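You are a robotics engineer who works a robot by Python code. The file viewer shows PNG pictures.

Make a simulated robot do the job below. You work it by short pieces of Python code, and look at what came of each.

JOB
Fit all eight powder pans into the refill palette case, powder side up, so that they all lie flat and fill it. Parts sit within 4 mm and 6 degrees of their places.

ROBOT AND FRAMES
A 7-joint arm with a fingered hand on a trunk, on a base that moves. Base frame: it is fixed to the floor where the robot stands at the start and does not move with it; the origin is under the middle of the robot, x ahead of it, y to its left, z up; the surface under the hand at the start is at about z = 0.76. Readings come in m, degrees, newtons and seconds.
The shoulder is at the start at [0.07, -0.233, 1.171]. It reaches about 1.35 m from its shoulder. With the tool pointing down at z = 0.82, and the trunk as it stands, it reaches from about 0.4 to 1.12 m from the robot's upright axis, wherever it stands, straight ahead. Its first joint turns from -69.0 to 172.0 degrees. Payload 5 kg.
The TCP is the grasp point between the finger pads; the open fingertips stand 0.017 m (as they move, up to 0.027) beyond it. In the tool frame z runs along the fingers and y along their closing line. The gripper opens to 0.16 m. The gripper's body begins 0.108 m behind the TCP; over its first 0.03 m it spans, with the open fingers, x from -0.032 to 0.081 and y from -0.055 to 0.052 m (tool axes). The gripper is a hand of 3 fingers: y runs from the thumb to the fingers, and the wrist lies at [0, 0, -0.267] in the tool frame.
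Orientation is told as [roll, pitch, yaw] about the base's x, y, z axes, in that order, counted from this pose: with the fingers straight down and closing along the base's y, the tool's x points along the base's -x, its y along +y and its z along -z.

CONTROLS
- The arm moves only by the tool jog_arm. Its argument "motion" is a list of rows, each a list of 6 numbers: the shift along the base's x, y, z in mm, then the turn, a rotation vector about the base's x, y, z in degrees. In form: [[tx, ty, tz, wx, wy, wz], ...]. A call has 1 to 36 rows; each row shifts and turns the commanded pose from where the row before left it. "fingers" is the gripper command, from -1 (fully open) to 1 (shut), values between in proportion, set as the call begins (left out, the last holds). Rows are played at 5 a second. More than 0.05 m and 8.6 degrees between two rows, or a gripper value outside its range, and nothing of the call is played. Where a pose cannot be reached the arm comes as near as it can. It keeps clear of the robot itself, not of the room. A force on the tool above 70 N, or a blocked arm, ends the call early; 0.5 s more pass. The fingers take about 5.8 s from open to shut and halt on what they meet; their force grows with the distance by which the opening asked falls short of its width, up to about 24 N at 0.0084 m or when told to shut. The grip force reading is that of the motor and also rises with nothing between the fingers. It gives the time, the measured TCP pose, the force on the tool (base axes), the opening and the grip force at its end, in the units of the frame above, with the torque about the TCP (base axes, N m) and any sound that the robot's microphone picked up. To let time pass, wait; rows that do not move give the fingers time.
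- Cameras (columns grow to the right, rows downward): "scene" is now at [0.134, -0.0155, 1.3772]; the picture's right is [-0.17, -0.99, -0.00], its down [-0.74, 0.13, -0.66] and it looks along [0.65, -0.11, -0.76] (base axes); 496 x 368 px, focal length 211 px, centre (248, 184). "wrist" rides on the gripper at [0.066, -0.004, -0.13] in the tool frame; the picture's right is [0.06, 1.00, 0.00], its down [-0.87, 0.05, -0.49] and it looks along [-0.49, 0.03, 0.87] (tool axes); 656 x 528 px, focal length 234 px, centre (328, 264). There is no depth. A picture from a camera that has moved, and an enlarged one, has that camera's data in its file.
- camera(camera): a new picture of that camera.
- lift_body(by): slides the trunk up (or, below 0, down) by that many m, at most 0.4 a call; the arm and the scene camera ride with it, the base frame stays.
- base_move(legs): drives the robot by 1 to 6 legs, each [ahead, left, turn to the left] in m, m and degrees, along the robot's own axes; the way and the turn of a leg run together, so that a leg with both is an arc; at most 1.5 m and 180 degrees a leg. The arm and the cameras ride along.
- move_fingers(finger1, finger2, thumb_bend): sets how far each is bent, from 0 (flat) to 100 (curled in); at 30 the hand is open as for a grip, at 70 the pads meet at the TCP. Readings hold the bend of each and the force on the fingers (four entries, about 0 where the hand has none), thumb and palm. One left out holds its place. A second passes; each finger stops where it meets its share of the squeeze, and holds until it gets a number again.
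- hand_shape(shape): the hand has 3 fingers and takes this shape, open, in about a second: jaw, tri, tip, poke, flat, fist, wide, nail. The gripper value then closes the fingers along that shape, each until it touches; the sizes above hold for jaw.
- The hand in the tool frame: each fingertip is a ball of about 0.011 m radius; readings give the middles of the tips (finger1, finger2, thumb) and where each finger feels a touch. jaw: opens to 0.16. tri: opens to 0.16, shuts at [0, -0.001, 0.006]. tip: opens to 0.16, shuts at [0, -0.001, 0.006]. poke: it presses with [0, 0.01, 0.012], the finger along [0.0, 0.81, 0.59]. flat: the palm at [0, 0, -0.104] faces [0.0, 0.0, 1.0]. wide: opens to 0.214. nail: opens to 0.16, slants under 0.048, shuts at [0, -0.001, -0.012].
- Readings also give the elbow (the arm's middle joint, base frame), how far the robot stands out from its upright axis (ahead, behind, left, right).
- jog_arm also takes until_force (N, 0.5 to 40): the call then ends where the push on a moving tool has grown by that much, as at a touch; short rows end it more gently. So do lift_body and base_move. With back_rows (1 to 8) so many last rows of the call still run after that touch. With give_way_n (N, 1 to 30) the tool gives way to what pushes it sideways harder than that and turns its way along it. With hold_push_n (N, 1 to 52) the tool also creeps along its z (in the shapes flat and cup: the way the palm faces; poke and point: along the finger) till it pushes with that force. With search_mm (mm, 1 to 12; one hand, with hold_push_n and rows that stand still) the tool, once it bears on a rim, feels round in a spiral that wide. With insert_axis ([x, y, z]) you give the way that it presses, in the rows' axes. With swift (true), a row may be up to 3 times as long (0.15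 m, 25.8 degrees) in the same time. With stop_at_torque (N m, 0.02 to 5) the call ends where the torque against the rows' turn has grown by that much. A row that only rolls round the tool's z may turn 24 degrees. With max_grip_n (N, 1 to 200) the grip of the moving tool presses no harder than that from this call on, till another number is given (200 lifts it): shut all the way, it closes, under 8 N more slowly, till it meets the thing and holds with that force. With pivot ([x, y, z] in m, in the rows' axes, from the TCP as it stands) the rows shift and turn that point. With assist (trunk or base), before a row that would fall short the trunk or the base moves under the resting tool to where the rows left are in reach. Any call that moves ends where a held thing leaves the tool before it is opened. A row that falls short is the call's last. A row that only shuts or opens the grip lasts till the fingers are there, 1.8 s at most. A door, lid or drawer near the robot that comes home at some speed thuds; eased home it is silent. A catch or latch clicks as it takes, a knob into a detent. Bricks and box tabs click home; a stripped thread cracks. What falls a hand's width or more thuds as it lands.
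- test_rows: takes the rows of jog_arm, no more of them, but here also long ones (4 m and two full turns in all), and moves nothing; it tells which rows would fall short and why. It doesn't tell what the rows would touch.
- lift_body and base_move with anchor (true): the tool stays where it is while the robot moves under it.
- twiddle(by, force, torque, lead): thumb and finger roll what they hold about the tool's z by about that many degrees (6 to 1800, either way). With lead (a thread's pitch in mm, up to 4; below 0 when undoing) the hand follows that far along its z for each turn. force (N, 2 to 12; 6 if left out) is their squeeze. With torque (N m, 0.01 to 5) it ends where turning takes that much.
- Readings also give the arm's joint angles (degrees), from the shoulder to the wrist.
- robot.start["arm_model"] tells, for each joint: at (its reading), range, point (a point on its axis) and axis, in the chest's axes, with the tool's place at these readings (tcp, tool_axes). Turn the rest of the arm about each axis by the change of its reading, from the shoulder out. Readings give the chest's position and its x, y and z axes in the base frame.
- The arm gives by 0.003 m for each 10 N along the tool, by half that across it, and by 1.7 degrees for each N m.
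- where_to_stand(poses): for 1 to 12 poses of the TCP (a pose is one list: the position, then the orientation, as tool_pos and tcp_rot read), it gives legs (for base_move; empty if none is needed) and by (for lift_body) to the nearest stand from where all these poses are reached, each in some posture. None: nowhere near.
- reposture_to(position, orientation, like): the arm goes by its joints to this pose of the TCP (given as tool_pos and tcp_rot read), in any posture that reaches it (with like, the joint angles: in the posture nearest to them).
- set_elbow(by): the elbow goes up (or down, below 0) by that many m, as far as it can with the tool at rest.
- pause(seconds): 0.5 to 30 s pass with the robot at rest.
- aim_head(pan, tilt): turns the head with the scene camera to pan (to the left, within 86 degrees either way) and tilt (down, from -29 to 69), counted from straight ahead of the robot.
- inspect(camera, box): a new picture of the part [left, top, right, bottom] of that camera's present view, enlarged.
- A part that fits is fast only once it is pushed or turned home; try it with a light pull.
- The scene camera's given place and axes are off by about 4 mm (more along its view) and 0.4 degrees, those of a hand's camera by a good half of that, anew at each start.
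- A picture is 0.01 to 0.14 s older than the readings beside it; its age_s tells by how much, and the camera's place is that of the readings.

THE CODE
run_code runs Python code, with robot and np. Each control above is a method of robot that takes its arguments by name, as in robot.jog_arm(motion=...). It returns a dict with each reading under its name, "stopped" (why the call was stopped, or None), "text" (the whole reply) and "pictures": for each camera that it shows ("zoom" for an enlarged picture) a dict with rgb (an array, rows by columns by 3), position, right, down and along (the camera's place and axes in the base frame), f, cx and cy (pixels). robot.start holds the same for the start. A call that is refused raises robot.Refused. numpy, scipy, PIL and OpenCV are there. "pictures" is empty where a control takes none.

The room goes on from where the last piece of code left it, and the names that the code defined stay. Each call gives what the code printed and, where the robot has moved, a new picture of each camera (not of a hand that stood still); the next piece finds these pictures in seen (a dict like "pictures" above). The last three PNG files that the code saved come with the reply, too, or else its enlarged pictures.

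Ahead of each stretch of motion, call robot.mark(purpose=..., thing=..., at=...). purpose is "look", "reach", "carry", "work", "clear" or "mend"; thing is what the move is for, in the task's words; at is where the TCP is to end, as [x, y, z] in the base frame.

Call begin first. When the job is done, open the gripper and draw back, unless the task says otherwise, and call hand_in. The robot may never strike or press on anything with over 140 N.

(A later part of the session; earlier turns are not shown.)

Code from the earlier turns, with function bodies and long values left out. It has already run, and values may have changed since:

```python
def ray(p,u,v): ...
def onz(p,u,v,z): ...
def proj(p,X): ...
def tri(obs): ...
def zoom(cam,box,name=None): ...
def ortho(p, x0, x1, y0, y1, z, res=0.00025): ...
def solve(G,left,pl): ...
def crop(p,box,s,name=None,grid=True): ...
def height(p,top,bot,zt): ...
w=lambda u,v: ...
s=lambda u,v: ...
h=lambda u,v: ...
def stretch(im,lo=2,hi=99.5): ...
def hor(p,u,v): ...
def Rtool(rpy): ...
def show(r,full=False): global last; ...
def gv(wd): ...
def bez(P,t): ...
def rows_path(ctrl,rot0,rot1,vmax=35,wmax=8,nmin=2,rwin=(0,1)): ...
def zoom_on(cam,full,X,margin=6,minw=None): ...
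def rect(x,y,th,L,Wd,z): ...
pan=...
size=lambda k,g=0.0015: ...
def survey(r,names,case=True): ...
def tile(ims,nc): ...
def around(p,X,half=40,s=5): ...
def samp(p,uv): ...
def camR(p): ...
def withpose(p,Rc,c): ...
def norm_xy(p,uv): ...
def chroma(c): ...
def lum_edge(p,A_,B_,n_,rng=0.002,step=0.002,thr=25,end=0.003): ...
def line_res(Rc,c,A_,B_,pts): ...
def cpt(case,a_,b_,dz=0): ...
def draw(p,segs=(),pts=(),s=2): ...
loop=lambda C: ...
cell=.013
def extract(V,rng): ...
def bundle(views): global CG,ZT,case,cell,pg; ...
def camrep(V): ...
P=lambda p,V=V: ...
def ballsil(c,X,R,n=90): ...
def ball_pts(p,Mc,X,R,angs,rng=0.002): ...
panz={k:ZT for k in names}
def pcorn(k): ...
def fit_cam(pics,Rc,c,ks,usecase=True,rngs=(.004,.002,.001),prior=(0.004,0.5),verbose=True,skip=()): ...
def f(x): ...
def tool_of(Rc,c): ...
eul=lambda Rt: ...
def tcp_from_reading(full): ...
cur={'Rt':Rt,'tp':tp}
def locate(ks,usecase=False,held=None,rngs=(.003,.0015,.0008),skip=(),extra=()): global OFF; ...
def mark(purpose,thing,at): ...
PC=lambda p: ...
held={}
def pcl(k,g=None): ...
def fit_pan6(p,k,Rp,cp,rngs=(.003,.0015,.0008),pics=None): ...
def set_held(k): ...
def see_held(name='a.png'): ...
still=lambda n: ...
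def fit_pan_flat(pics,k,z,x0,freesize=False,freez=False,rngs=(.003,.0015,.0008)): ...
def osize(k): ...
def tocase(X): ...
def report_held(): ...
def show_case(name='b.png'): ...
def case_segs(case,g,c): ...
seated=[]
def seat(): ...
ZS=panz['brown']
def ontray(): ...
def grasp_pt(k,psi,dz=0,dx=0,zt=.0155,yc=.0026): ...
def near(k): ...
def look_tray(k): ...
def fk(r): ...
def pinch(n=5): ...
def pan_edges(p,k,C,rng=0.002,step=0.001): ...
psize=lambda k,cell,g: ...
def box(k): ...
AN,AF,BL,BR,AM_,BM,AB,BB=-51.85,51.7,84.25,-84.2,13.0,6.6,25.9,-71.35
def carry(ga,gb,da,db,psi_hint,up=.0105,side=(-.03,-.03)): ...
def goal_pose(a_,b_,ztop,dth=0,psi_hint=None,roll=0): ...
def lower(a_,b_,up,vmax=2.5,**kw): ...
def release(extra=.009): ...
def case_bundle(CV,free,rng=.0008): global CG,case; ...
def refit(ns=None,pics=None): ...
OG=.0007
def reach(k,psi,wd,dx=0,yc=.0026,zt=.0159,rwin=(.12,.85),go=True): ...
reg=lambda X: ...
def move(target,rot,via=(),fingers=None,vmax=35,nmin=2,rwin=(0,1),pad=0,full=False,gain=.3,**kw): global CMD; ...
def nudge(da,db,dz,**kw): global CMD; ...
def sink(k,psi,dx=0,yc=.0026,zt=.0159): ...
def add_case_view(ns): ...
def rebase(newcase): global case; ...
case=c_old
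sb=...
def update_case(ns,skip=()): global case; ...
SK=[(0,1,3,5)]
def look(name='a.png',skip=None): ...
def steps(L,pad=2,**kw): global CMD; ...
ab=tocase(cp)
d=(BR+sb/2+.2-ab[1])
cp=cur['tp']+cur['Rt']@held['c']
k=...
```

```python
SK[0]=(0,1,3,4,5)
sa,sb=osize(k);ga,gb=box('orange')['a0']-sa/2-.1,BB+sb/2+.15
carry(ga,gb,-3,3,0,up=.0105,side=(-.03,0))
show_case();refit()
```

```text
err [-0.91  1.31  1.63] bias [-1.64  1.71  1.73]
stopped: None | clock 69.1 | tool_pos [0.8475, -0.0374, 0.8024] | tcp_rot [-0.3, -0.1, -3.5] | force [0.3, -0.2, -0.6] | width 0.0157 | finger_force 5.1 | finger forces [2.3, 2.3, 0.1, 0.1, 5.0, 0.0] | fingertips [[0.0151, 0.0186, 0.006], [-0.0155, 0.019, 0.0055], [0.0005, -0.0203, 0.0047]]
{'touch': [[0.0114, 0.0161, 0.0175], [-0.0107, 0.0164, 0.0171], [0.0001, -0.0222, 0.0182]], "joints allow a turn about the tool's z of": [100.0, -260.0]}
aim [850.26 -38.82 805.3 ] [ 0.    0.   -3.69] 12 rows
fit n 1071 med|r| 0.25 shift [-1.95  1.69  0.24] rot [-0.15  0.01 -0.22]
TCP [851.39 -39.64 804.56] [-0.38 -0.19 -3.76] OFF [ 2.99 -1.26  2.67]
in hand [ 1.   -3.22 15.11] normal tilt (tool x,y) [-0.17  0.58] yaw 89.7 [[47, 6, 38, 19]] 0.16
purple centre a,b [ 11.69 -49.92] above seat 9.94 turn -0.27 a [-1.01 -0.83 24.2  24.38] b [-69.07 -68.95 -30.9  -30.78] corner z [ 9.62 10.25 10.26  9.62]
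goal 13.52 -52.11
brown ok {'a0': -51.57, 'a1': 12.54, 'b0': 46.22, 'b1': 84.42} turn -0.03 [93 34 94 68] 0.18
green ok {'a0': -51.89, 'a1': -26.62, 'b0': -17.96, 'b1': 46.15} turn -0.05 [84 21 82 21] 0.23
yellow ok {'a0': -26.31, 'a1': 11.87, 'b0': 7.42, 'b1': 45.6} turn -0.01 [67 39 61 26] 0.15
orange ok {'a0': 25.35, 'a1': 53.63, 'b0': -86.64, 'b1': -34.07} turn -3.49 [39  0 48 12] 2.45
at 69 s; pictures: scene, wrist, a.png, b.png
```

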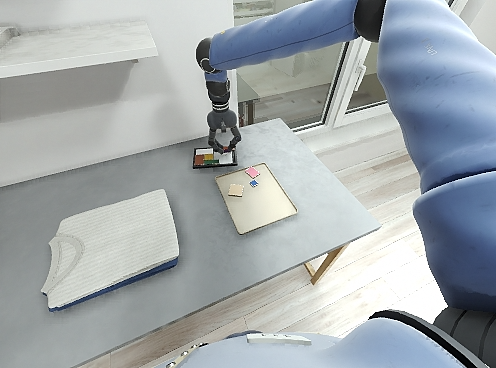

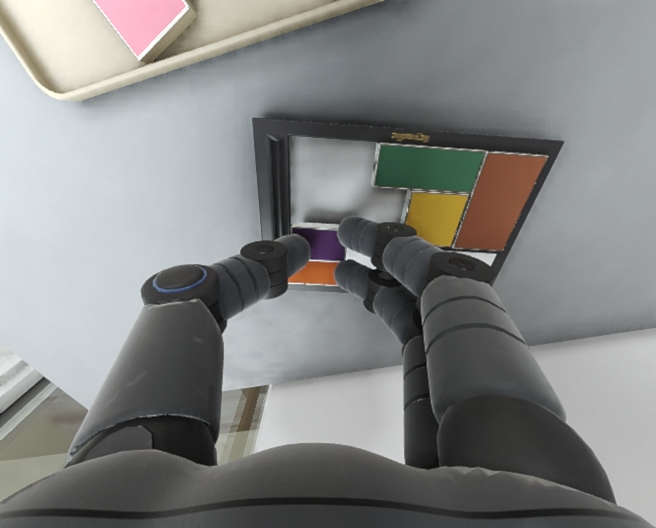

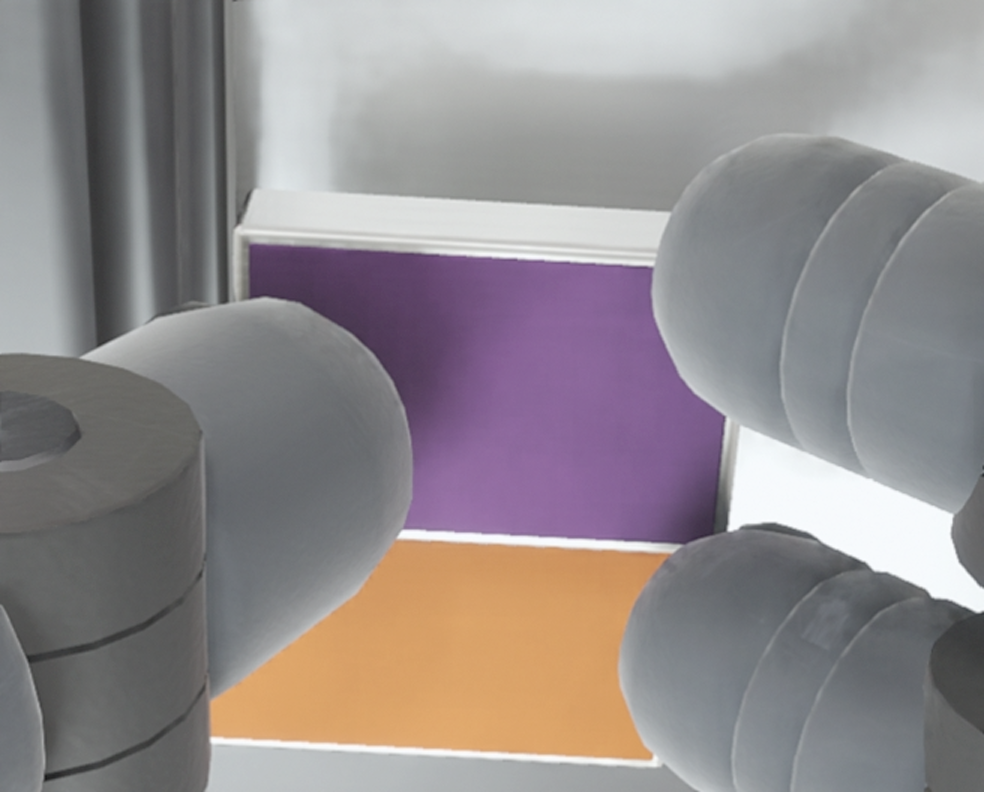

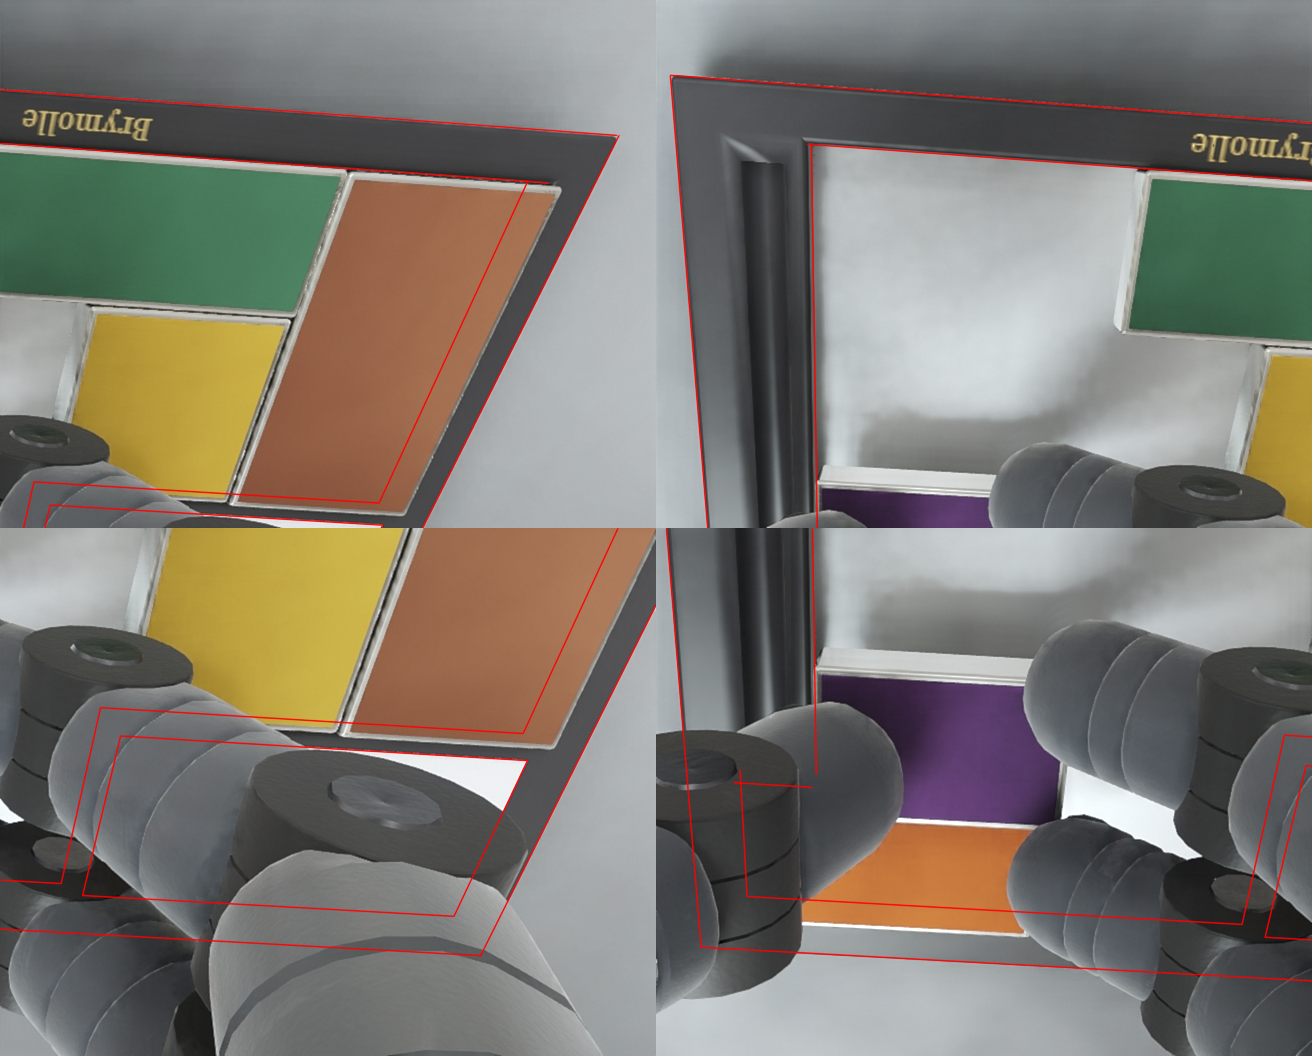

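```python
pan['orange']=[*cpt(case,38.97,-58.6)[:2],case[2]+90.26];panz['orange']=ZS+.0002
def refit(ns=None,pics=None):
    for n in ns or seated:
        x,n_,e=fit_pan_flat([PC(p) for p in (pics or cur['pics']+[held['pic']])],n,panz[n],pan[n],rngs=(.0015,.0008))
        ok=max(n_[0],n_[2])>12 and max(n_[1],n_[3])>12 and e<.5
        if ok: pan[n]=list(x[:3])
        print(n,'ok' if ok else 'hidden',{a_:round(float(b_),2) for a_,b_ in box(n).items()},'turn',round((x[2]-case[2]+45)%90-45,2),n_,round(e,2))
lower(ga-.15,gb+.1,1.8,dth=.15)
```

```text
err [-0.51  0.9   0.99] bias [-1.3   1.47  1.51]
stopped: None | clock 70.8 | tool_pos [0.849, -0.0403, 0.7934] | tcp_rot [-0.2, -0.2, -3.5] | force [0.7, -0.5, 0.6] | width 0.0157 | finger_force 4.8 | finger forces [2.2, 2.4, 0.0, 0.0, 4.9, 0.1] | fingertips [[0.0151, 0.0186, 0.006], [-0.0155, 0.019, 0.0055], [0.0005, -0.0203, 0.0047]]
{'mean force': [-0.42, 0.16, 0.08], 'touch': [[0.0107, 0.0155, 0.0182], [-0.0108, 0.016, 0.0178], [-0.0001, -0.0217, 0.0182]], "joints allow a turn about the tool's z of": [100.0, -260.0]}
aim [852.95 -41.93 796.44] [ 0.    0.   -3.34] 8 rows
fit n 1092 med|r| 0.23 shift [0.96 0.21 0.15] rot [-0.05 -0.05 -0.14]
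TCP [853.19 -41.81 796.74] [-0.33 -0.21 -3.75] OFF [ 4.05 -1.32  2.88]
in hand [ 0.95 -3.12 15.23] normal tilt (tool x,y) [-0.15  0.5 ] yaw 89.79 [[47, 6, 38, 19]] 0.15
purple centre a,b [ 13.69 -51.86] above seat 2.0 turn -0.18 a [ 1.02  1.14 26.24 26.35] b [-70.98 -70.91 -32.81 -32.74] corner z [1.71 2.26 2.29 1.74]
goal 13.52 -52.11
at 71 s; pictures: scene, wrist, a.png
```

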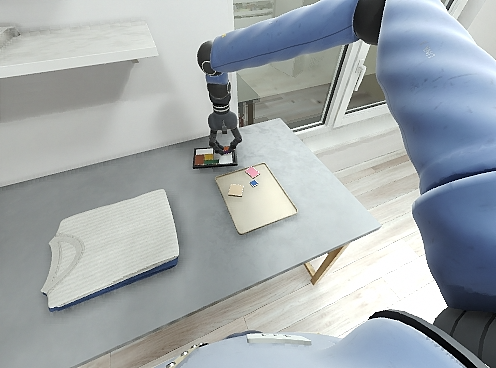

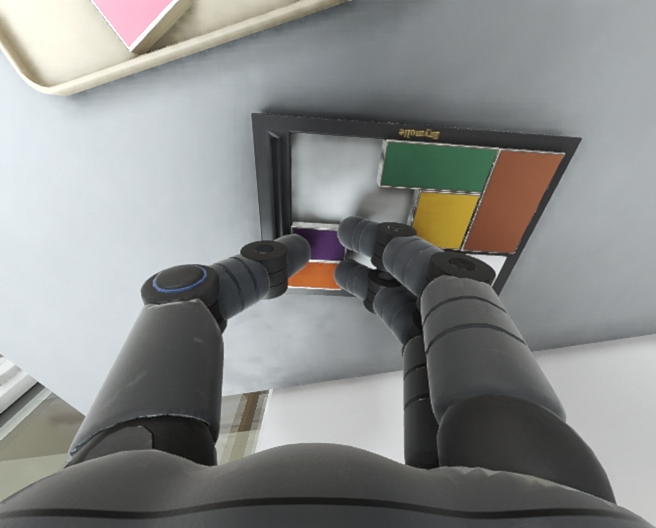

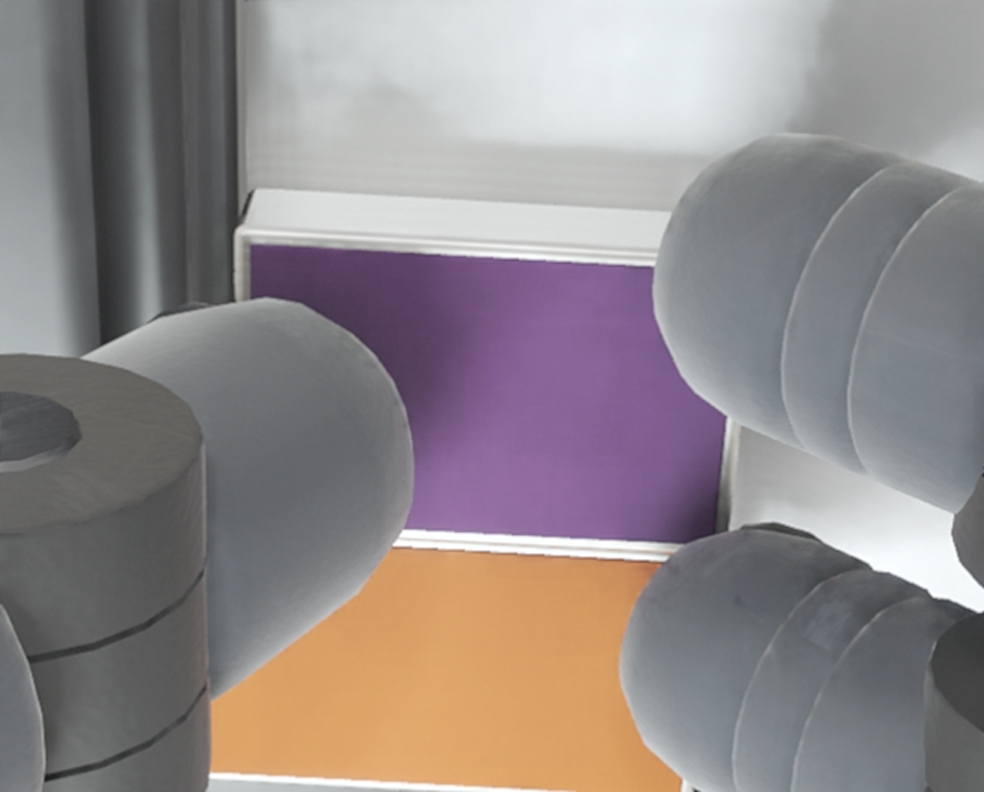

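```python
steps([(0,-.35,-.8)],pad=0);look(None)
release();refit()
cp=cur['tp']+cur['Rt']@held['c']
if abs(cp[2]-ZS)<.0009:
    k='pink';psi=pan[k][2]
    reach(k,psi,.024,yc=.003,rwin=(.15,.85))
    if .0150<held['c'][2]<.0164 and abs(held['c'][0])<.002: pinch()
```

```text
stopped: None | clock 71.3 | tool_pos [0.849, -0.0407, 0.7931] | tcp_rot [-0.2, -0.2, -3.5] | force [-0.3, 0.5, -0.1] | width 0.0157 | finger_force 4.9 | finger forces [2.7, 2.6, 0.0, 0.1, 4.6, 0.0] | fingertips [[0.0151, 0.0186, 0.006], [-0.0155, 0.019, 0.0055], [0.0005, -0.0203, 0.0047]]
{'touch': [[0.0114, 0.0161, 0.0182], [-0.0123, 0.0166, 0.0181], [0.0001, -0.0222, 0.0177]], "joints allow a turn about the tool's z of": [100.0, -260.0]}
fit n 1104 med|r| 0.26 shift [-0.01  0.31 -0.01] rot [-0.05 -0.05 -0.15]
TCP [853.2  -42.15 796.5 ] [-0.32 -0.22 -3.75] OFF [ 4.13 -1.29  2.92]
in hand [ 1.01 -3.04 15.08] normal tilt (tool x,y) [-0.32  0.94] yaw 89.64 [[47, 6, 38, 19]] 0.15
purple centre a,b [ 13.66 -52.12] above seat 1.9 turn -0.32 a [ 0.95  1.16 26.16 26.37] b [-71.27 -71.13 -33.1  -32.96] corner z [1.5  2.34 2.3  1.46]
stopped: None | clock 72.1 | tool_pos [0.8499, -0.0407, 0.7935] | tcp_rot [-0.3, -0.2, -3.5] | force [0.1, -0.4, -0.3] | width 0.0248 | finger_force 0.1 | finger forces [0.0, 0.0, 0.0, 0.0, 0.0, 0.0] | fingertips [[0.0157, 0.0222, 0.0059], [-0.0147, 0.0217, 0.0068], [-0.0001, -0.0237, 0.0049]]
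{'mean force': [-0.08, 0.58, 0.02], "joints allow a turn about the tool's z of": [100.0, -260.0]}
fit n 1109 med|r| 0.25 shift [-0.74  0.49 -0.24] rot [ 0.05  0.01 -0.2 ]
TCP [853.13 -42.61 796.2 ] [-0.34 -0.21 -3.76] OFF [ 3.35 -0.93  2.67]
in hand [ 0.63 -2.51 17.04] normal tilt (tool x,y) [-0.51 -0.21] yaw 90.03 [[54, 10, 47, 26]] 0.11
purple centre a,b [ 13.99 -52.06] above seat -0.36 turn 0.07 a [ 1.36  1.41 26.58 26.62] b [-71.16 -71.13 -32.99 -32.96] corner z [-0.34 -0.25 -0.38 -0.47]
flat fit [ 14.1  -52.06] z-seat -0.6 [32  6 28 16] 0.13
{'a0': np.float64(1.44), 'a1': np.float64(26.76), 'b0': np.float64(-71.18), 'b1': np.float64(-32.93)}
brown ok {'a0': -51.6, 'a1': 12.51, 'b0': 46.21, 'b1': 84.42} turn -0.03 [89 34 93 68] 0.18
green ok {'a0': -51.89, 'a1': -26.63, 'b0': -17.95, 'b1': 46.15} turn -0.04 [85 21 83 21] 0.22
yellow ok {'a0': -26.33, 'a1': 11.85, 'b0': 7.42, 'b1': 45.6} turn -0.01 [67 39 59 24] 0.14
orange ok {'a0': 26.39, 'a1': 51.8, 'b0': -84.34, 'b1': -33.12} turn -0.21 [62  0 44 19] 0.49
purple ok {'a0': 1.44, 'a1': 26.8, 'b0': -71.22, 'b1': -32.95} turn 0.21 [96 18 56 35] 0.31
err [-1.11  1.14  2.07] bias [-1.4   1.46  1.8 ]
stopped: None | clock 74.2 | tool_pos [0.7148, -0.1274, 0.7955] | tcp_rot [0.4, 0.0, 30.8] | force [0.2, -0.4, 0.1] | width 0.0252 | finger_force 0.0 | finger forces [0.0, 0.0, 0.0, 0.1, 0.0, 0.1] | fingertips [[0.0154, 0.0228, 0.0054], [-0.0155, 0.0231, 0.0061], [-0.0003, -0.0243, 0.0052]]
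{"joints allow a turn about the tool's z of": [130.0, -220.0]}
aim [ 718.69 -129.54  797.61] [ 0.    0.   30.96] 8 rows
fit n 432 med|r| 0.18 shift [0.5  0.1  0.38] rot [ 0.05  0.08 -0.1 ]
TCP [ 719.35 -128.34  797.74] [ 0.31 -0.07 30.66] OFF [ 3.74 -0.81  3.  ]
pan in tool [ 1.18 -3.82 21.01]
err [-0.75  2.66  1.93] bias [-1.21  1.82  1.84]
stopped: None | clock 74.9 | tool_pos [0.7144, -0.127, 0.7898] | tcp_rot [0.0, 0.1, 31.0] | force [1.0, 0.9, 0.1] | width 0.0252 | finger_force 0.2 | finger forces [0.0, 0.0, 0.1, 0.1, 0.0, 0.0] | fingertips [[0.0154, 0.0228, 0.0054], [-0.0155, 0.0231, 0.0061], [-0.0003, -0.0243, 0.0052]]
{"joints allow a turn about the tool's z of": [130.0, -220.0]}
aim [ 718.69 -129.54  792.51] [ 0.    0.   30.96] 2 rows
fit n 414 med|r| 0.2 shift [-0.07  2.08 -1.07] rot [-0.04  0.04  0.01]
TCP [ 719.54 -128.71  792.59] [-3.000e-02 -6.000e-02  3.097e+01] OFF [3.58 1.2  1.88]
pan in tool [ 1.17 -3.27 15.89]
stopped: None | clock 75.9 | tool_pos [0.7144, -0.1269, 0.7897] | tcp_rot [0.1, 0.0, 31.0] | force [0.5, -0.3, 0.0] | width 0.0155 | finger_force 5.1 | finger forces [1.7, 1.9, 0.2, 0.1, 3.7, 0.1] | fingertips [[0.0153, 0.0166, 0.006], [-0.0152, 0.0161, 0.0062], [-0.0004, -0.0213, 0.0048]]
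{'mean force': [-0.21, -0.06, 0.05], 'touch': [[0.0145, 0.0155, 0.0182], [-0.0157, 0.015, 0.0175], [-0.0005, -0.0227, 0.0193]], "joints allow a turn about the tool's z of": [130.0, -220.0]}
in hand [ 1.14 -4.36 15.72] normal tilt (tool x,y) [ 0.1  -0.59] yaw 0.01 [[26, 57, 28, 44]] 0.07
at 76 s; pictures: scene, wrist, a.png
```

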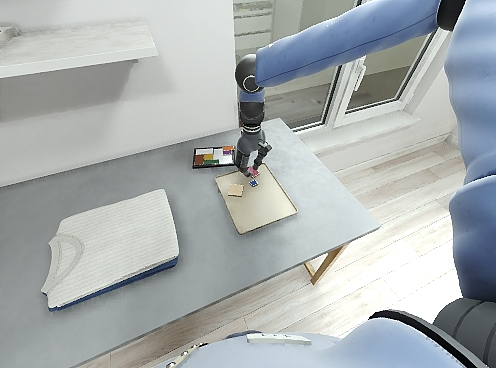

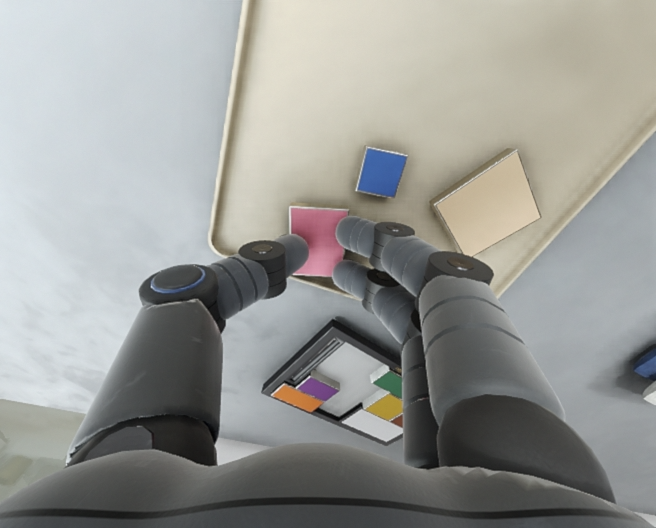

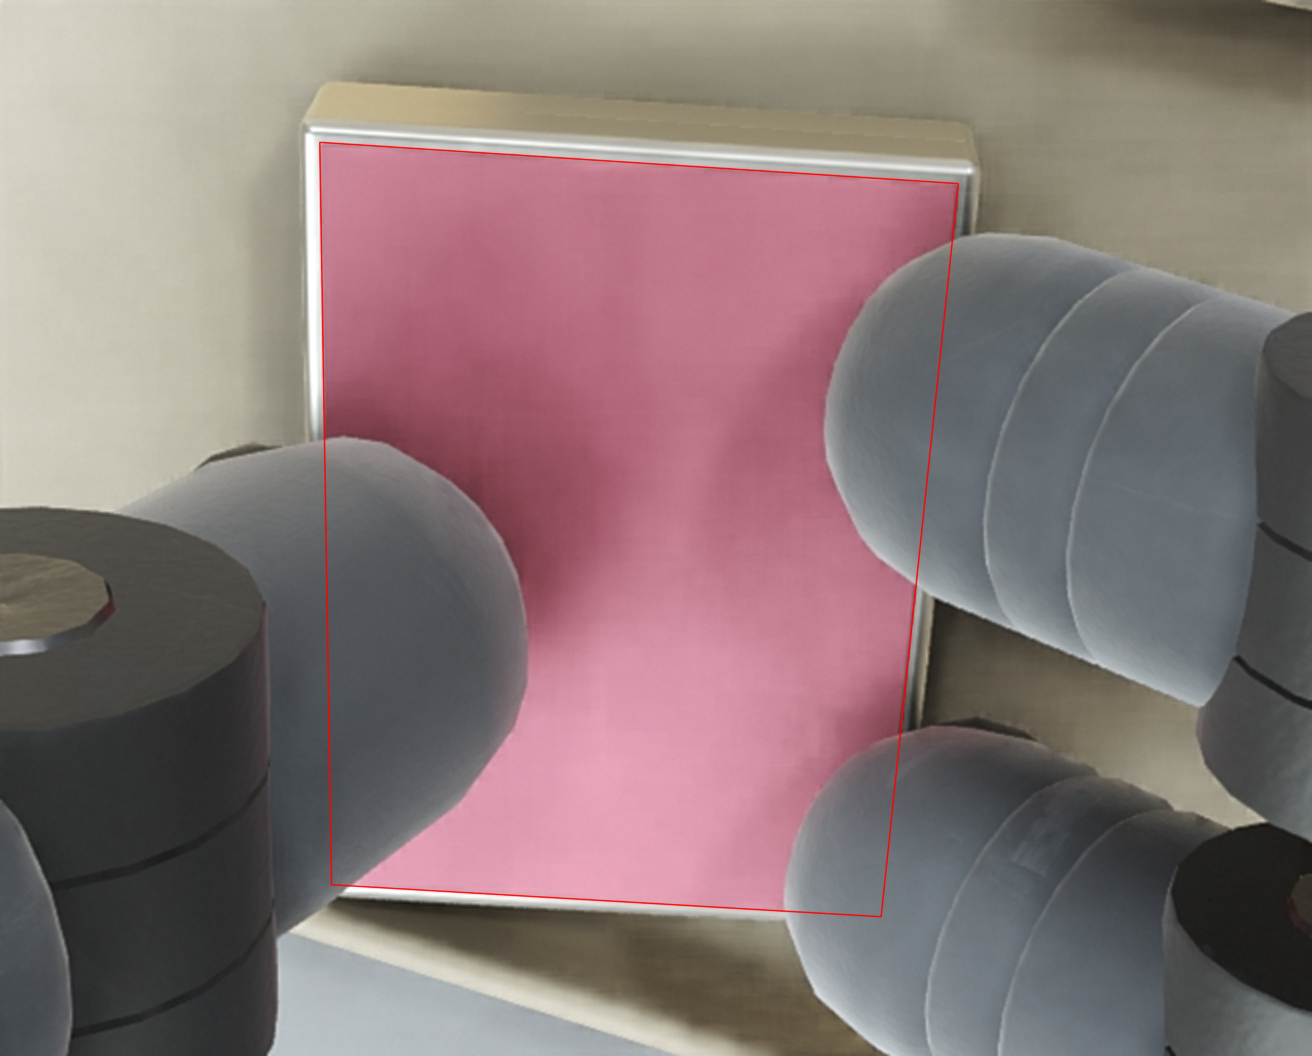

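```python
def survey_case():
    """case pose and seated pans, from the present (tray-based) camera pose"""
    global case
    pics=[zoom_on('wrist',cur['full'],rect(*cpt(case,a_,b_)[:2],case[2],.064,.096,case[3]),3) for a_,b_ in ((-30,45),(-30,-45),(30,45),(30,-45))];pics=[p for p in pics if p is not None]
    Rc,c,O=fit_cam(pics,cur['Rc'],cur['c'],['brown','green','yellow'],True,(.002,.001,.0006),skip=SK[0])
    for n in seated:
        x,n_,e=fit_pan_flat([withpose(p,Rc,c) for p in pics],n,ZS,pan[n],freez=True,rngs=(.0015,.0008))
        x2,n_,e2=fit_pan_flat([withpose(p,Rc,c) for p in pics],n,ZS,pan[n],rngs=(.0015,.0008))
        ab=tocase(rect(*x2[:3],*psize(n,cell,OG),0))
        print(n,'z',round((x[3]-ZS)*1e3,2),'| a',np.round([ab[:,0].min(),ab[:,0].max()],2),'b',np.round([ab[:,1].min(),ab[:,1].max()],2),'turn',round((x2[2]-case[2]+45)%90-45,2),n_,round(e,2),round(e2,2))
survey_case()
sa,sb=osize(k);ga,gb=51.85-sa/2-.15,(-32.95+6.65)/2
carry(ga,gb,-3,.2,0,up=.0115,side=(-.025,-.01))
refit()
```

```text
fit n 1208 med|r| 0.17 shift [-0.43  0.39 -0.3 ] rot [ 0.05 -0.02  0.  ]
brown z 0.01 | a [-51.53  12.59] b [46.21 84.42] turn -0.03 [ 0  0 34 38] 0.06 0.06
green z -0.7 | a [-51.88 -26.62] b [-17.98  46.12] turn 0.04 [120   0  36  49] 0.08 0.13
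yellow z 0.49 | a [-26.29  11.95] b [ 7.37 45.61] turn 0.1 [ 49  60 111  91] 0.07 0.2
orange z 0.51 | a [26.74 51.98] b [-84.03 -32.89] turn 0.03 [91 21 74 42] 0.13 0.27
purple z -0.1 | a [ 1.31 26.67] b [-71.02 -32.75] turn 0.23 [89 42 71 63] 0.09 0.1
err [-0.36  2.65  1.93] bias [-1.25  1.37  1.68]
stopped: None | clock 78.2 | tool_pos [0.8624, 0.0008, 0.805] | tcp_rot [-0.3, 0.0, -3.6] | force [0.7, -0.1, -0.1] | width 0.015 | finger_force 5.0 | finger forces [1.7, 2.2, 0.0, 0.1, 4.0, 0.0] | fingertips [[0.0153, 0.0166, 0.006], [-0.0152, 0.0161, 0.0062], [-0.0004, -0.0213, 0.0048]]
{'touch': [[0.0147, 0.0151, 0.0173], [-0.0146, 0.0154, 0.018], [0.0004, -0.0232, 0.0196]], "joints allow a turn about the tool's z of": [100.0, -260.0]}
aim [865.52  -2.48 806.75] [ 0.   0.  -3.8] 9 rows
fit n 1075 med|r| 0.26 shift [ 0.96 -2.79 -0.02] rot [-0.01  0.13 -0.04]
TCP [865.51  -1.81 806.53] [-0.42  0.17 -3.67] OFF [ 4.25 -1.67  1.7 ]
in hand [ 1.2  -4.43 15.64] normal tilt (tool x,y) [-0.21 -0.6 ] yaw -0.08 [[25, 57, 28, 43]] 0.1
pink centre a,b [ 22.98 -12.47] above seat 11.39 turn 0.04 a [-2.6  -2.57 48.54 48.56] b [-31.57 -31.54   6.6    6.63] corner z [11.28 11.63 11.51 11.16]
goal 26.13 -13.15
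brown ok {'a0': -51.6, 'a1': 12.5, 'b0': 46.23, 'b1': 84.42} turn 0.02 [88 34 85 42] 0.16
green ok {'a0': -51.87, 'a1': -26.61, 'b0': -17.98, 'b1': 46.13} turn -0.04 [74 21 73 21] 0.33
yellow ok {'a0': -26.33, 'a1': 11.86, 'b0': 7.42, 'b1': 45.62} turn 0.03 [57 34 61  0] 0.15
orange ok {'a0': 26.58, 'a1': 51.83, 'b0': -84.12, 'b1': -32.97} turn 0.04 [19 16  0  0] 0.09
purple ok {'a0': 1.41, 'a1': 26.78, 'b0': -71.35, 'b1': -33.08} turn 0.23 [86 31 43 43] 0.21
at 78 s; pictures: scene, wrist, a.png
```

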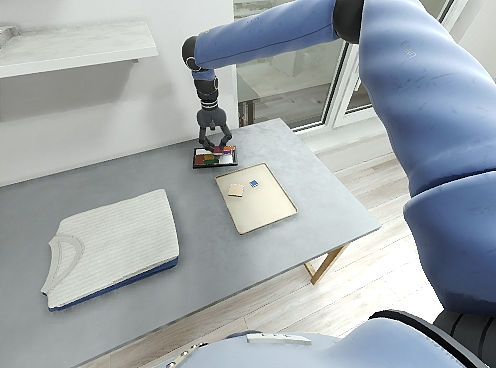

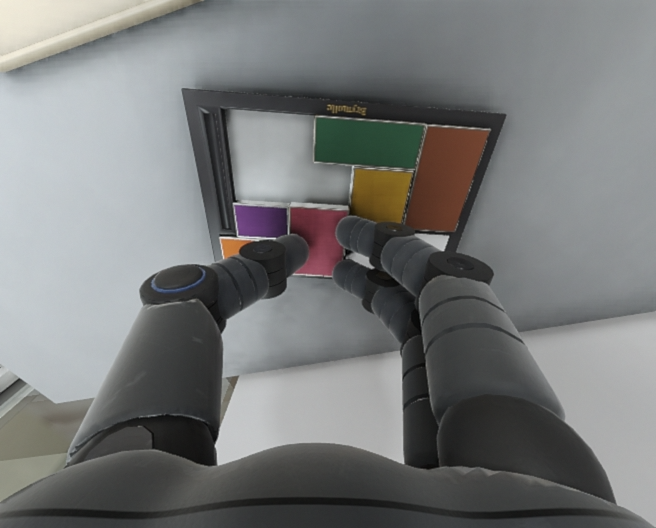

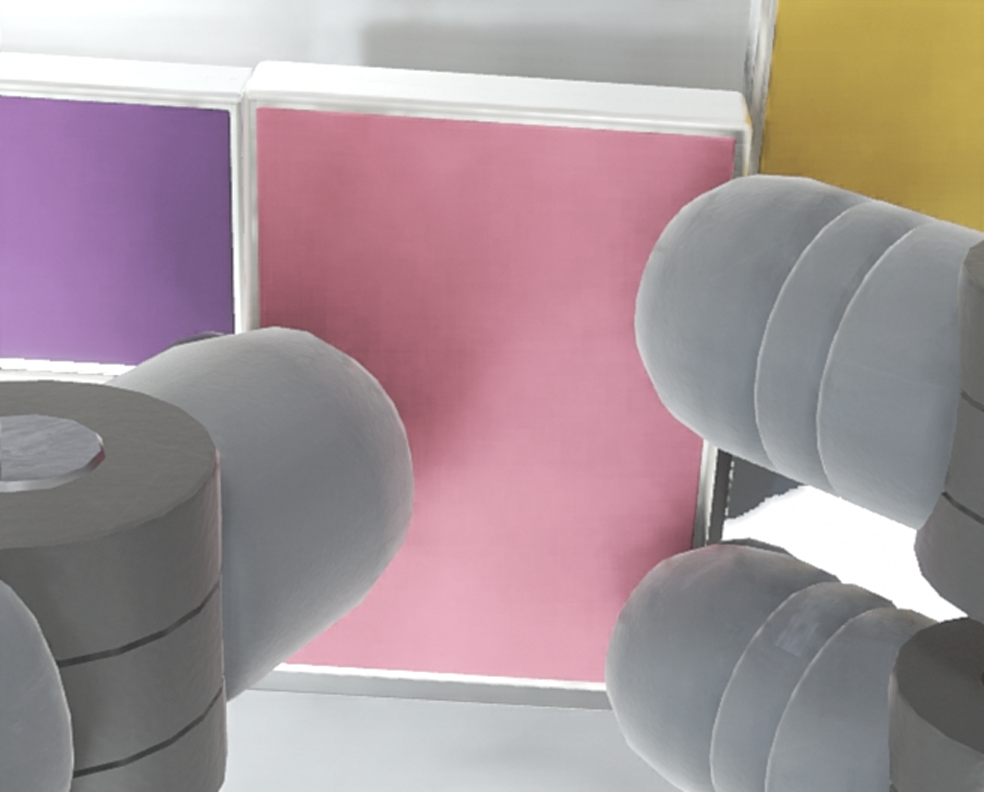

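```python
T,rot=goal_pose(ga-2,gb-.1,ZS+.007);move(T,rot,vmax=2.5,gain=.5);Rp,cp=look();ab=tocase(cp)
if abs(ab[1]-gb)<.45 and abs((cp[2]-ZS)-.007)<.001:
    dz=3.9-(cp[2]-ZS)*1e3;da=ga-.15-ab[0];db=.5*(gb-ab[1])
    steps([(da*.1,db,dz*.4),(da*.2,0,dz*.45),(da*.4,0,dz*.15),(da*.3,0,0)]);Rp,cp=look()
```

```text
err [-1.26  2.04  1.45] bias [-1.25  1.7   1.57]
stopped: None | clock 78.9 | tool_pos [0.8618, 0.0009, 0.8009] | tcp_rot [-0.4, 0.0, -3.5] | force [0.7, -0.2, 0.8] | width 0.015 | finger_force 5.2 | finger forces [1.7, 2.2, 0.0, 0.1, 4.0, 0.0] | fingertips [[0.0153, 0.0166, 0.006], [-0.0152, 0.0161, 0.0062], [-0.0004, -0.0213, 0.0048]]
{'touch': [[0.0157, 0.0158, 0.0173], [-0.0147, 0.0151, 0.0185], [0.0006, -0.0231, 0.0193]], "joints allow a turn about the tool's z of": [100.0, -260.0]}
aim [866.55  -2.78 802.17] [ 0.    0.   -3.71] 2 rows
fit n 1127 med|r| 0.22 shift [0.02 2.21 1.24] rot [-0.01  0.05 -0.09]
TCP [866.52  -2.39 803.11] [-0.36  0.   -3.6 ] OFF [4.15 0.41 2.88]
in hand [ 1.2  -4.43 15.64] normal tilt (tool x,y) [-0.21 -0.59] yaw -0.09 [[26, 57, 28, 43]] 0.1
pink centre a,b [ 24.08 -12.96] above seat 7.97 turn 0.1 a [-1.52 -1.45 49.61 49.68] b [-32.09 -32.     6.08   6.17] corner z [7.95 8.15 8.   7.8 ]
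stopped: None | clock 80.2 | tool_pos [0.8643, -0.0003, 0.7958] | tcp_rot [-0.4, 0.0, -3.5] | force [0.1, -0.4, -0.8] | width 0.015 | finger_force 5.0 | finger forces [1.8, 2.1, 0.1, 0.0, 4.0, 0.0] | fingertips [[0.0153, 0.0166, 0.006], [-0.0152, 0.0161, 0.0062], [-0.0004, -0.0213, 0.0048]]
{'mean force': [0.05, 0.15, -0.26], 'touch': [[0.0154, 0.0142, 0.0185], [-0.0149, 0.0148, 0.0183], [-0.0009, -0.0228, 0.0195]], "joints allow a turn about the tool's z of": [100.0, -260.0]}
fit n 1089 med|r| 0.23 shift [ 0.32 -2.52 -0.13] rot [-0.04  0.08 -0.01]
TCP [868.07  -2.34 798.49] [-0.36  0.03 -3.61] OFF [ 4.29 -2.2   2.66]
in hand [ 1.2  -4.43 15.63] normal tilt (tool x,y) [-0.21 -0.56] yaw -0.1 [[26, 57, 28, 43]] 0.09
pink centre a,b [ 25.62 -12.81] above seat 3.36 turn 0.09 a [2.000e-02 8.000e-02 5.116e+01 5.121e+01] b [-31.94 -31.86   6.23   6.31] corner z [3.32 3.53 3.4  3.18]
at 80 s; pictures: scene, wrist, a.png
```

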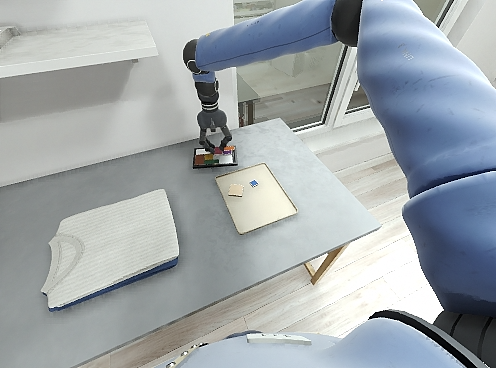

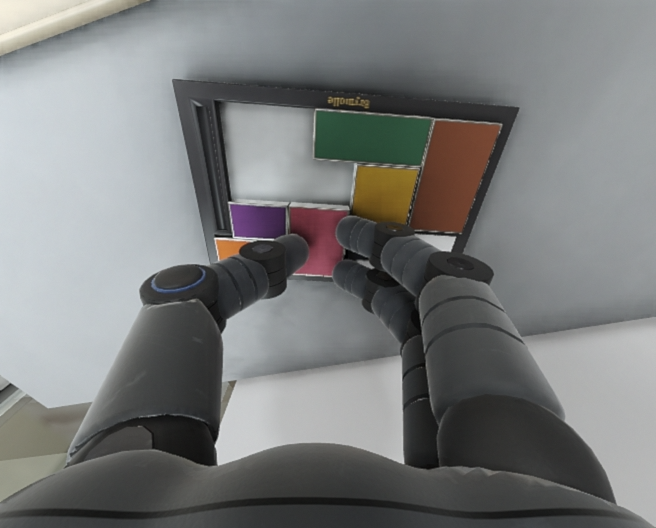

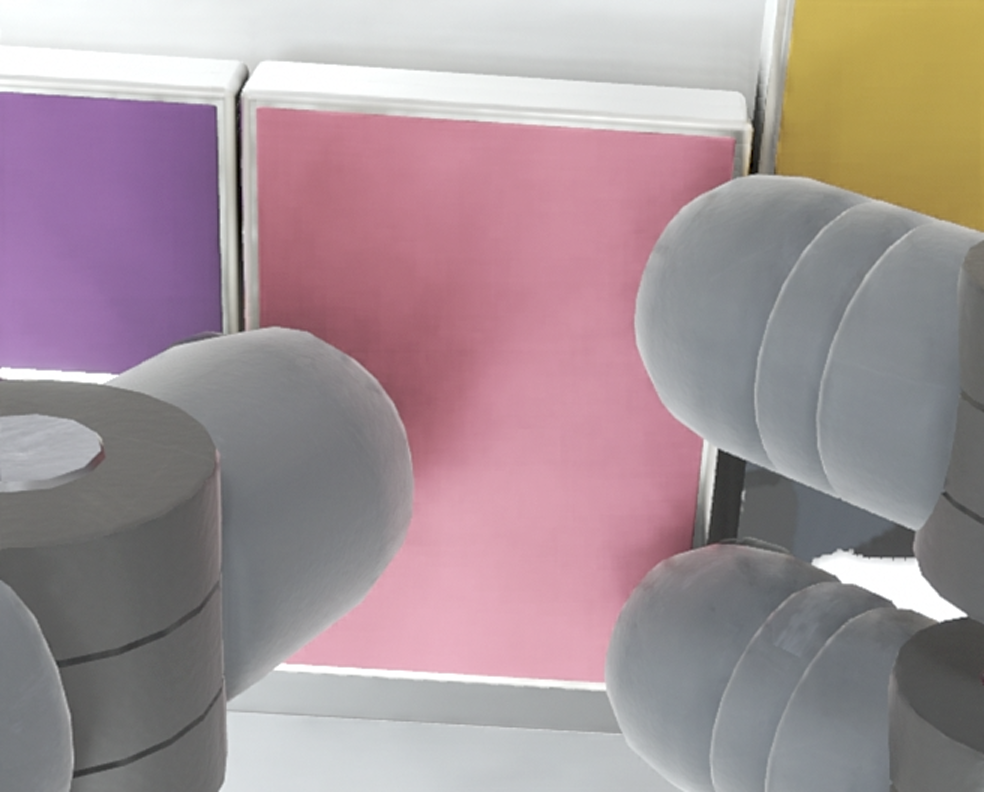

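```python
steps([(.65,0,.1)],pad=0);look(None)
release();refit()
cp=cur['tp']+cur['Rt']@held['c']
if abs(cp[2]-ZS)<.0007 and box('pink')['a0']>.2:
    k='cream';psi=pan[k][2]-90
    reach(k,psi,.036,yc=.003,rwin=(.15,.85))
    if .0150<held['c'][2]<.0164 and abs(held['c'][0])<.002: pinch()
```

```text
stopped: None | clock 80.6 | tool_pos [0.8657, -0.0004, 0.7976] | tcp_rot [-0.4, 0.1, -3.5] | force [-0.5, -0.1, -0.5] | width 0.0149 | finger_force 5.0 | finger forces [1.7, 2.1, 0.0, 0.1, 3.9, 0.0] | fingertips [[0.0153, 0.0166, 0.006], [-0.0152, 0.0161, 0.0062], [-0.0004, -0.0213, 0.0048]]
{'touch': [[0.0162, 0.0144, 0.0178], [-0.0143, 0.0147, 0.0176], [-0.0009, -0.0228, 0.0191]], "joints allow a turn about the tool's z of": [100.0, -260.0]}
fit n 1116 med|r| 0.23 shift [-1.73  0.67  0.71] rot [-0.06  0.02 -0.12]
TCP [868.78  -2.17 799.07] [-0.37  0.06 -3.68] OFF [ 2.5  -1.81  3.35]
in hand [ 1.21 -4.44 15.66] normal tilt (tool x,y) [-0.24 -0.59] yaw -0.14 [[25, 57, 28, 43]] 0.09
pink centre a,b [ 26.29 -12.61] above seat 3.92 turn -0.03 a [ 0.71  0.74 51.84 51.87] b [-31.71 -31.68   6.46   6.49] corner z [3.86 4.12 3.98 3.71]
stopped: None | clock 81.4 | tool_pos [0.866, -0.0004, 0.7977] | tcp_rot [-0.4, 0.0, -3.5] | force [-0.3, -0.4, 0.0] | width 0.0235 | finger_force 0.1 | finger forces [0.0, 0.0, 0.0, 0.0, 0.0, 0.0] | fingertips [[0.0146, 0.022, 0.0062], [-0.0141, 0.022, 0.006], [-0.0001, -0.0242, 0.0047]]
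{'mean force': [-0.4, 0.04, -0.42], "joints allow a turn about the tool's z of": [100.0, -260.0]}
fit n 1126 med|r| 0.22 shift [0.04 0.32 0.08] rot [-0.07  0.02 -0.12]
TCP [869.06  -2.14 799.18] [-0.37  0.02 -3.69] OFF [ 2.5  -1.78  3.41]
in hand [ 1.73 -4.63 19.54] normal tilt (tool x,y) [ 0.02 -0.33] yaw -0.12 [[78, 57, 33, 53]] 0.1
pink centre a,b [ 26.06 -12.78] above seat 0.15 turn -0.02 a [ 0.48  0.5  51.62 51.63] b [-31.87 -31.85   6.3    6.32] corner z [0.13 0.13 0.16 0.16]
flat fit [ 26.06 -12.78] z-seat 0.15 [47 34 20 32] 0.09
{'a0': np.float64(0.49), 'a1': np.float64(51.63), 'b0': np.float64(-31.87), 'b1': np.float64(6.31)}
brown ok {'a0': -51.61, 'a1': 12.49, 'b0': 46.23, 'b1': 84.43} turn 0.02 [91 34 88 33] 0.14
green ok {'a0': -51.86, 'a1': -26.62, 'b0': -17.98, 'b1': 46.12} turn -0.03 [76 21 74 21] 0.32
yellow ok {'a0': -26.32, 'a1': 11.86, 'b0': 7.42, 'b1': 45.59} turn 0.0 [60 34 93  7] 0.11
orange ok {'a0': 26.59, 'a1': 51.82, 'b0': -84.12, 'b1': -32.99} turn -0.01 [19 15  0  0] 0.07
purple ok {'a0': 1.39, 'a1': 26.76, 'b0': -71.31, 'b1': -33.03} turn 0.24 [83 30 38 42] 0.31
pink ok {'a0': 0.48, 'a1': 51.63, 'b0': -31.88, 'b1': 6.31} turn -0.03 [143 124  47  74] 0.13
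err [-1.28  2.61  2.55] bias [-0.96  2.07  1.87]
stopped: None | clock 83.8 | tool_pos [0.639, -0.0523, 0.7951] | tcp_rot [0.2, -0.1, -16.9] | force [0.1, -0.1, 0.3] | width 0.0357 | finger_force 0.1 | finger forces [0.1, 0.1, 0.0, 0.1, 0.0, 0.0] | fingertips [[0.0158, 0.0283, 0.0068], [-0.0143, 0.0277, 0.0059], [0.0004, -0.03, 0.0053]]
{"joints allow a turn about the tool's z of": [60.0, -280.0]}
aim [641.09 -53.67 797.61] [  0.     0.   -16.98] 9 rows
fit n 166 med|r| 0.1 shift [0.83 0.41 0.43] rot [ 0.01 -0.14  0.09]
TCP [642.69 -54.05 798.57] [  0.15  -0.2  -16.76] OFF [ 3.67 -1.25  3.99]
pan in tool [ 1.73 -3.16 21.85]
err [0.65 1.69 2.83] bias [-0.47  1.95  2.16]
stopped: None | clock 84.5 | tool_pos [0.6375, -0.0511, 0.7904] | tcp_rot [0.2, 0.0, -16.9] | force [0.4, -0.1, -0.2] | width 0.0357 | finger_force 0.0 | finger forces [0.1, 0.0, 0.0, 0.0, 0.0, 0.0] | fingertips [[0.0158, 0.0283, 0.0068], [-0.0143, 0.0277, 0.0059], [0.0004, -0.03, 0.0053]]
{"joints allow a turn about the tool's z of": [60.0, -280.0]}
aim [641.09 -53.67 792.51] [  0.     0.   -16.98] 2 rows
fit n 159 med|r| 0.11 shift [ 1.46 -0.72 -1.37] rot [0.01 0.05 0.13]
TCP [641.79 -53.61 792.89] [  0.02  -0.06 -16.81] OFF [ 5.05 -1.8   2.56]
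pan in tool [ 0.68 -3.27 16.18]
stopped: None | clock 85.6 | tool_pos [0.6374, -0.0503, 0.7903] | tcp_rot [0.2, -0.1, -16.9] | force [0.4, -0.1, 1.3] | width 0.0264 | finger_force 4.9 | finger forces [2.2, 2.3, 0.1, 0.1, 4.7, 0.0] | fingertips [[0.0149, 0.0241, 0.0051], [-0.0147, 0.0239, 0.006], [0.0, -0.0261, 0.0053]]
{'mean force': [0.02, 0.01, 0.41], 'touch': [[0.0159, 0.0217, 0.0181], [-0.0178, 0.0218, 0.0177], [-0.0003, -0.0287, 0.0186]], "joints allow a turn about the tool's z of": [60.0, -280.0]}
in hand [ 0.83 -3.49 16.01] normal tilt (tool x,y) [-0.13 -0.23] yaw 90.03 [[78, 28, 66, 22]] 0.08
at 86 s; pictures: scene, wrist, a.png
```

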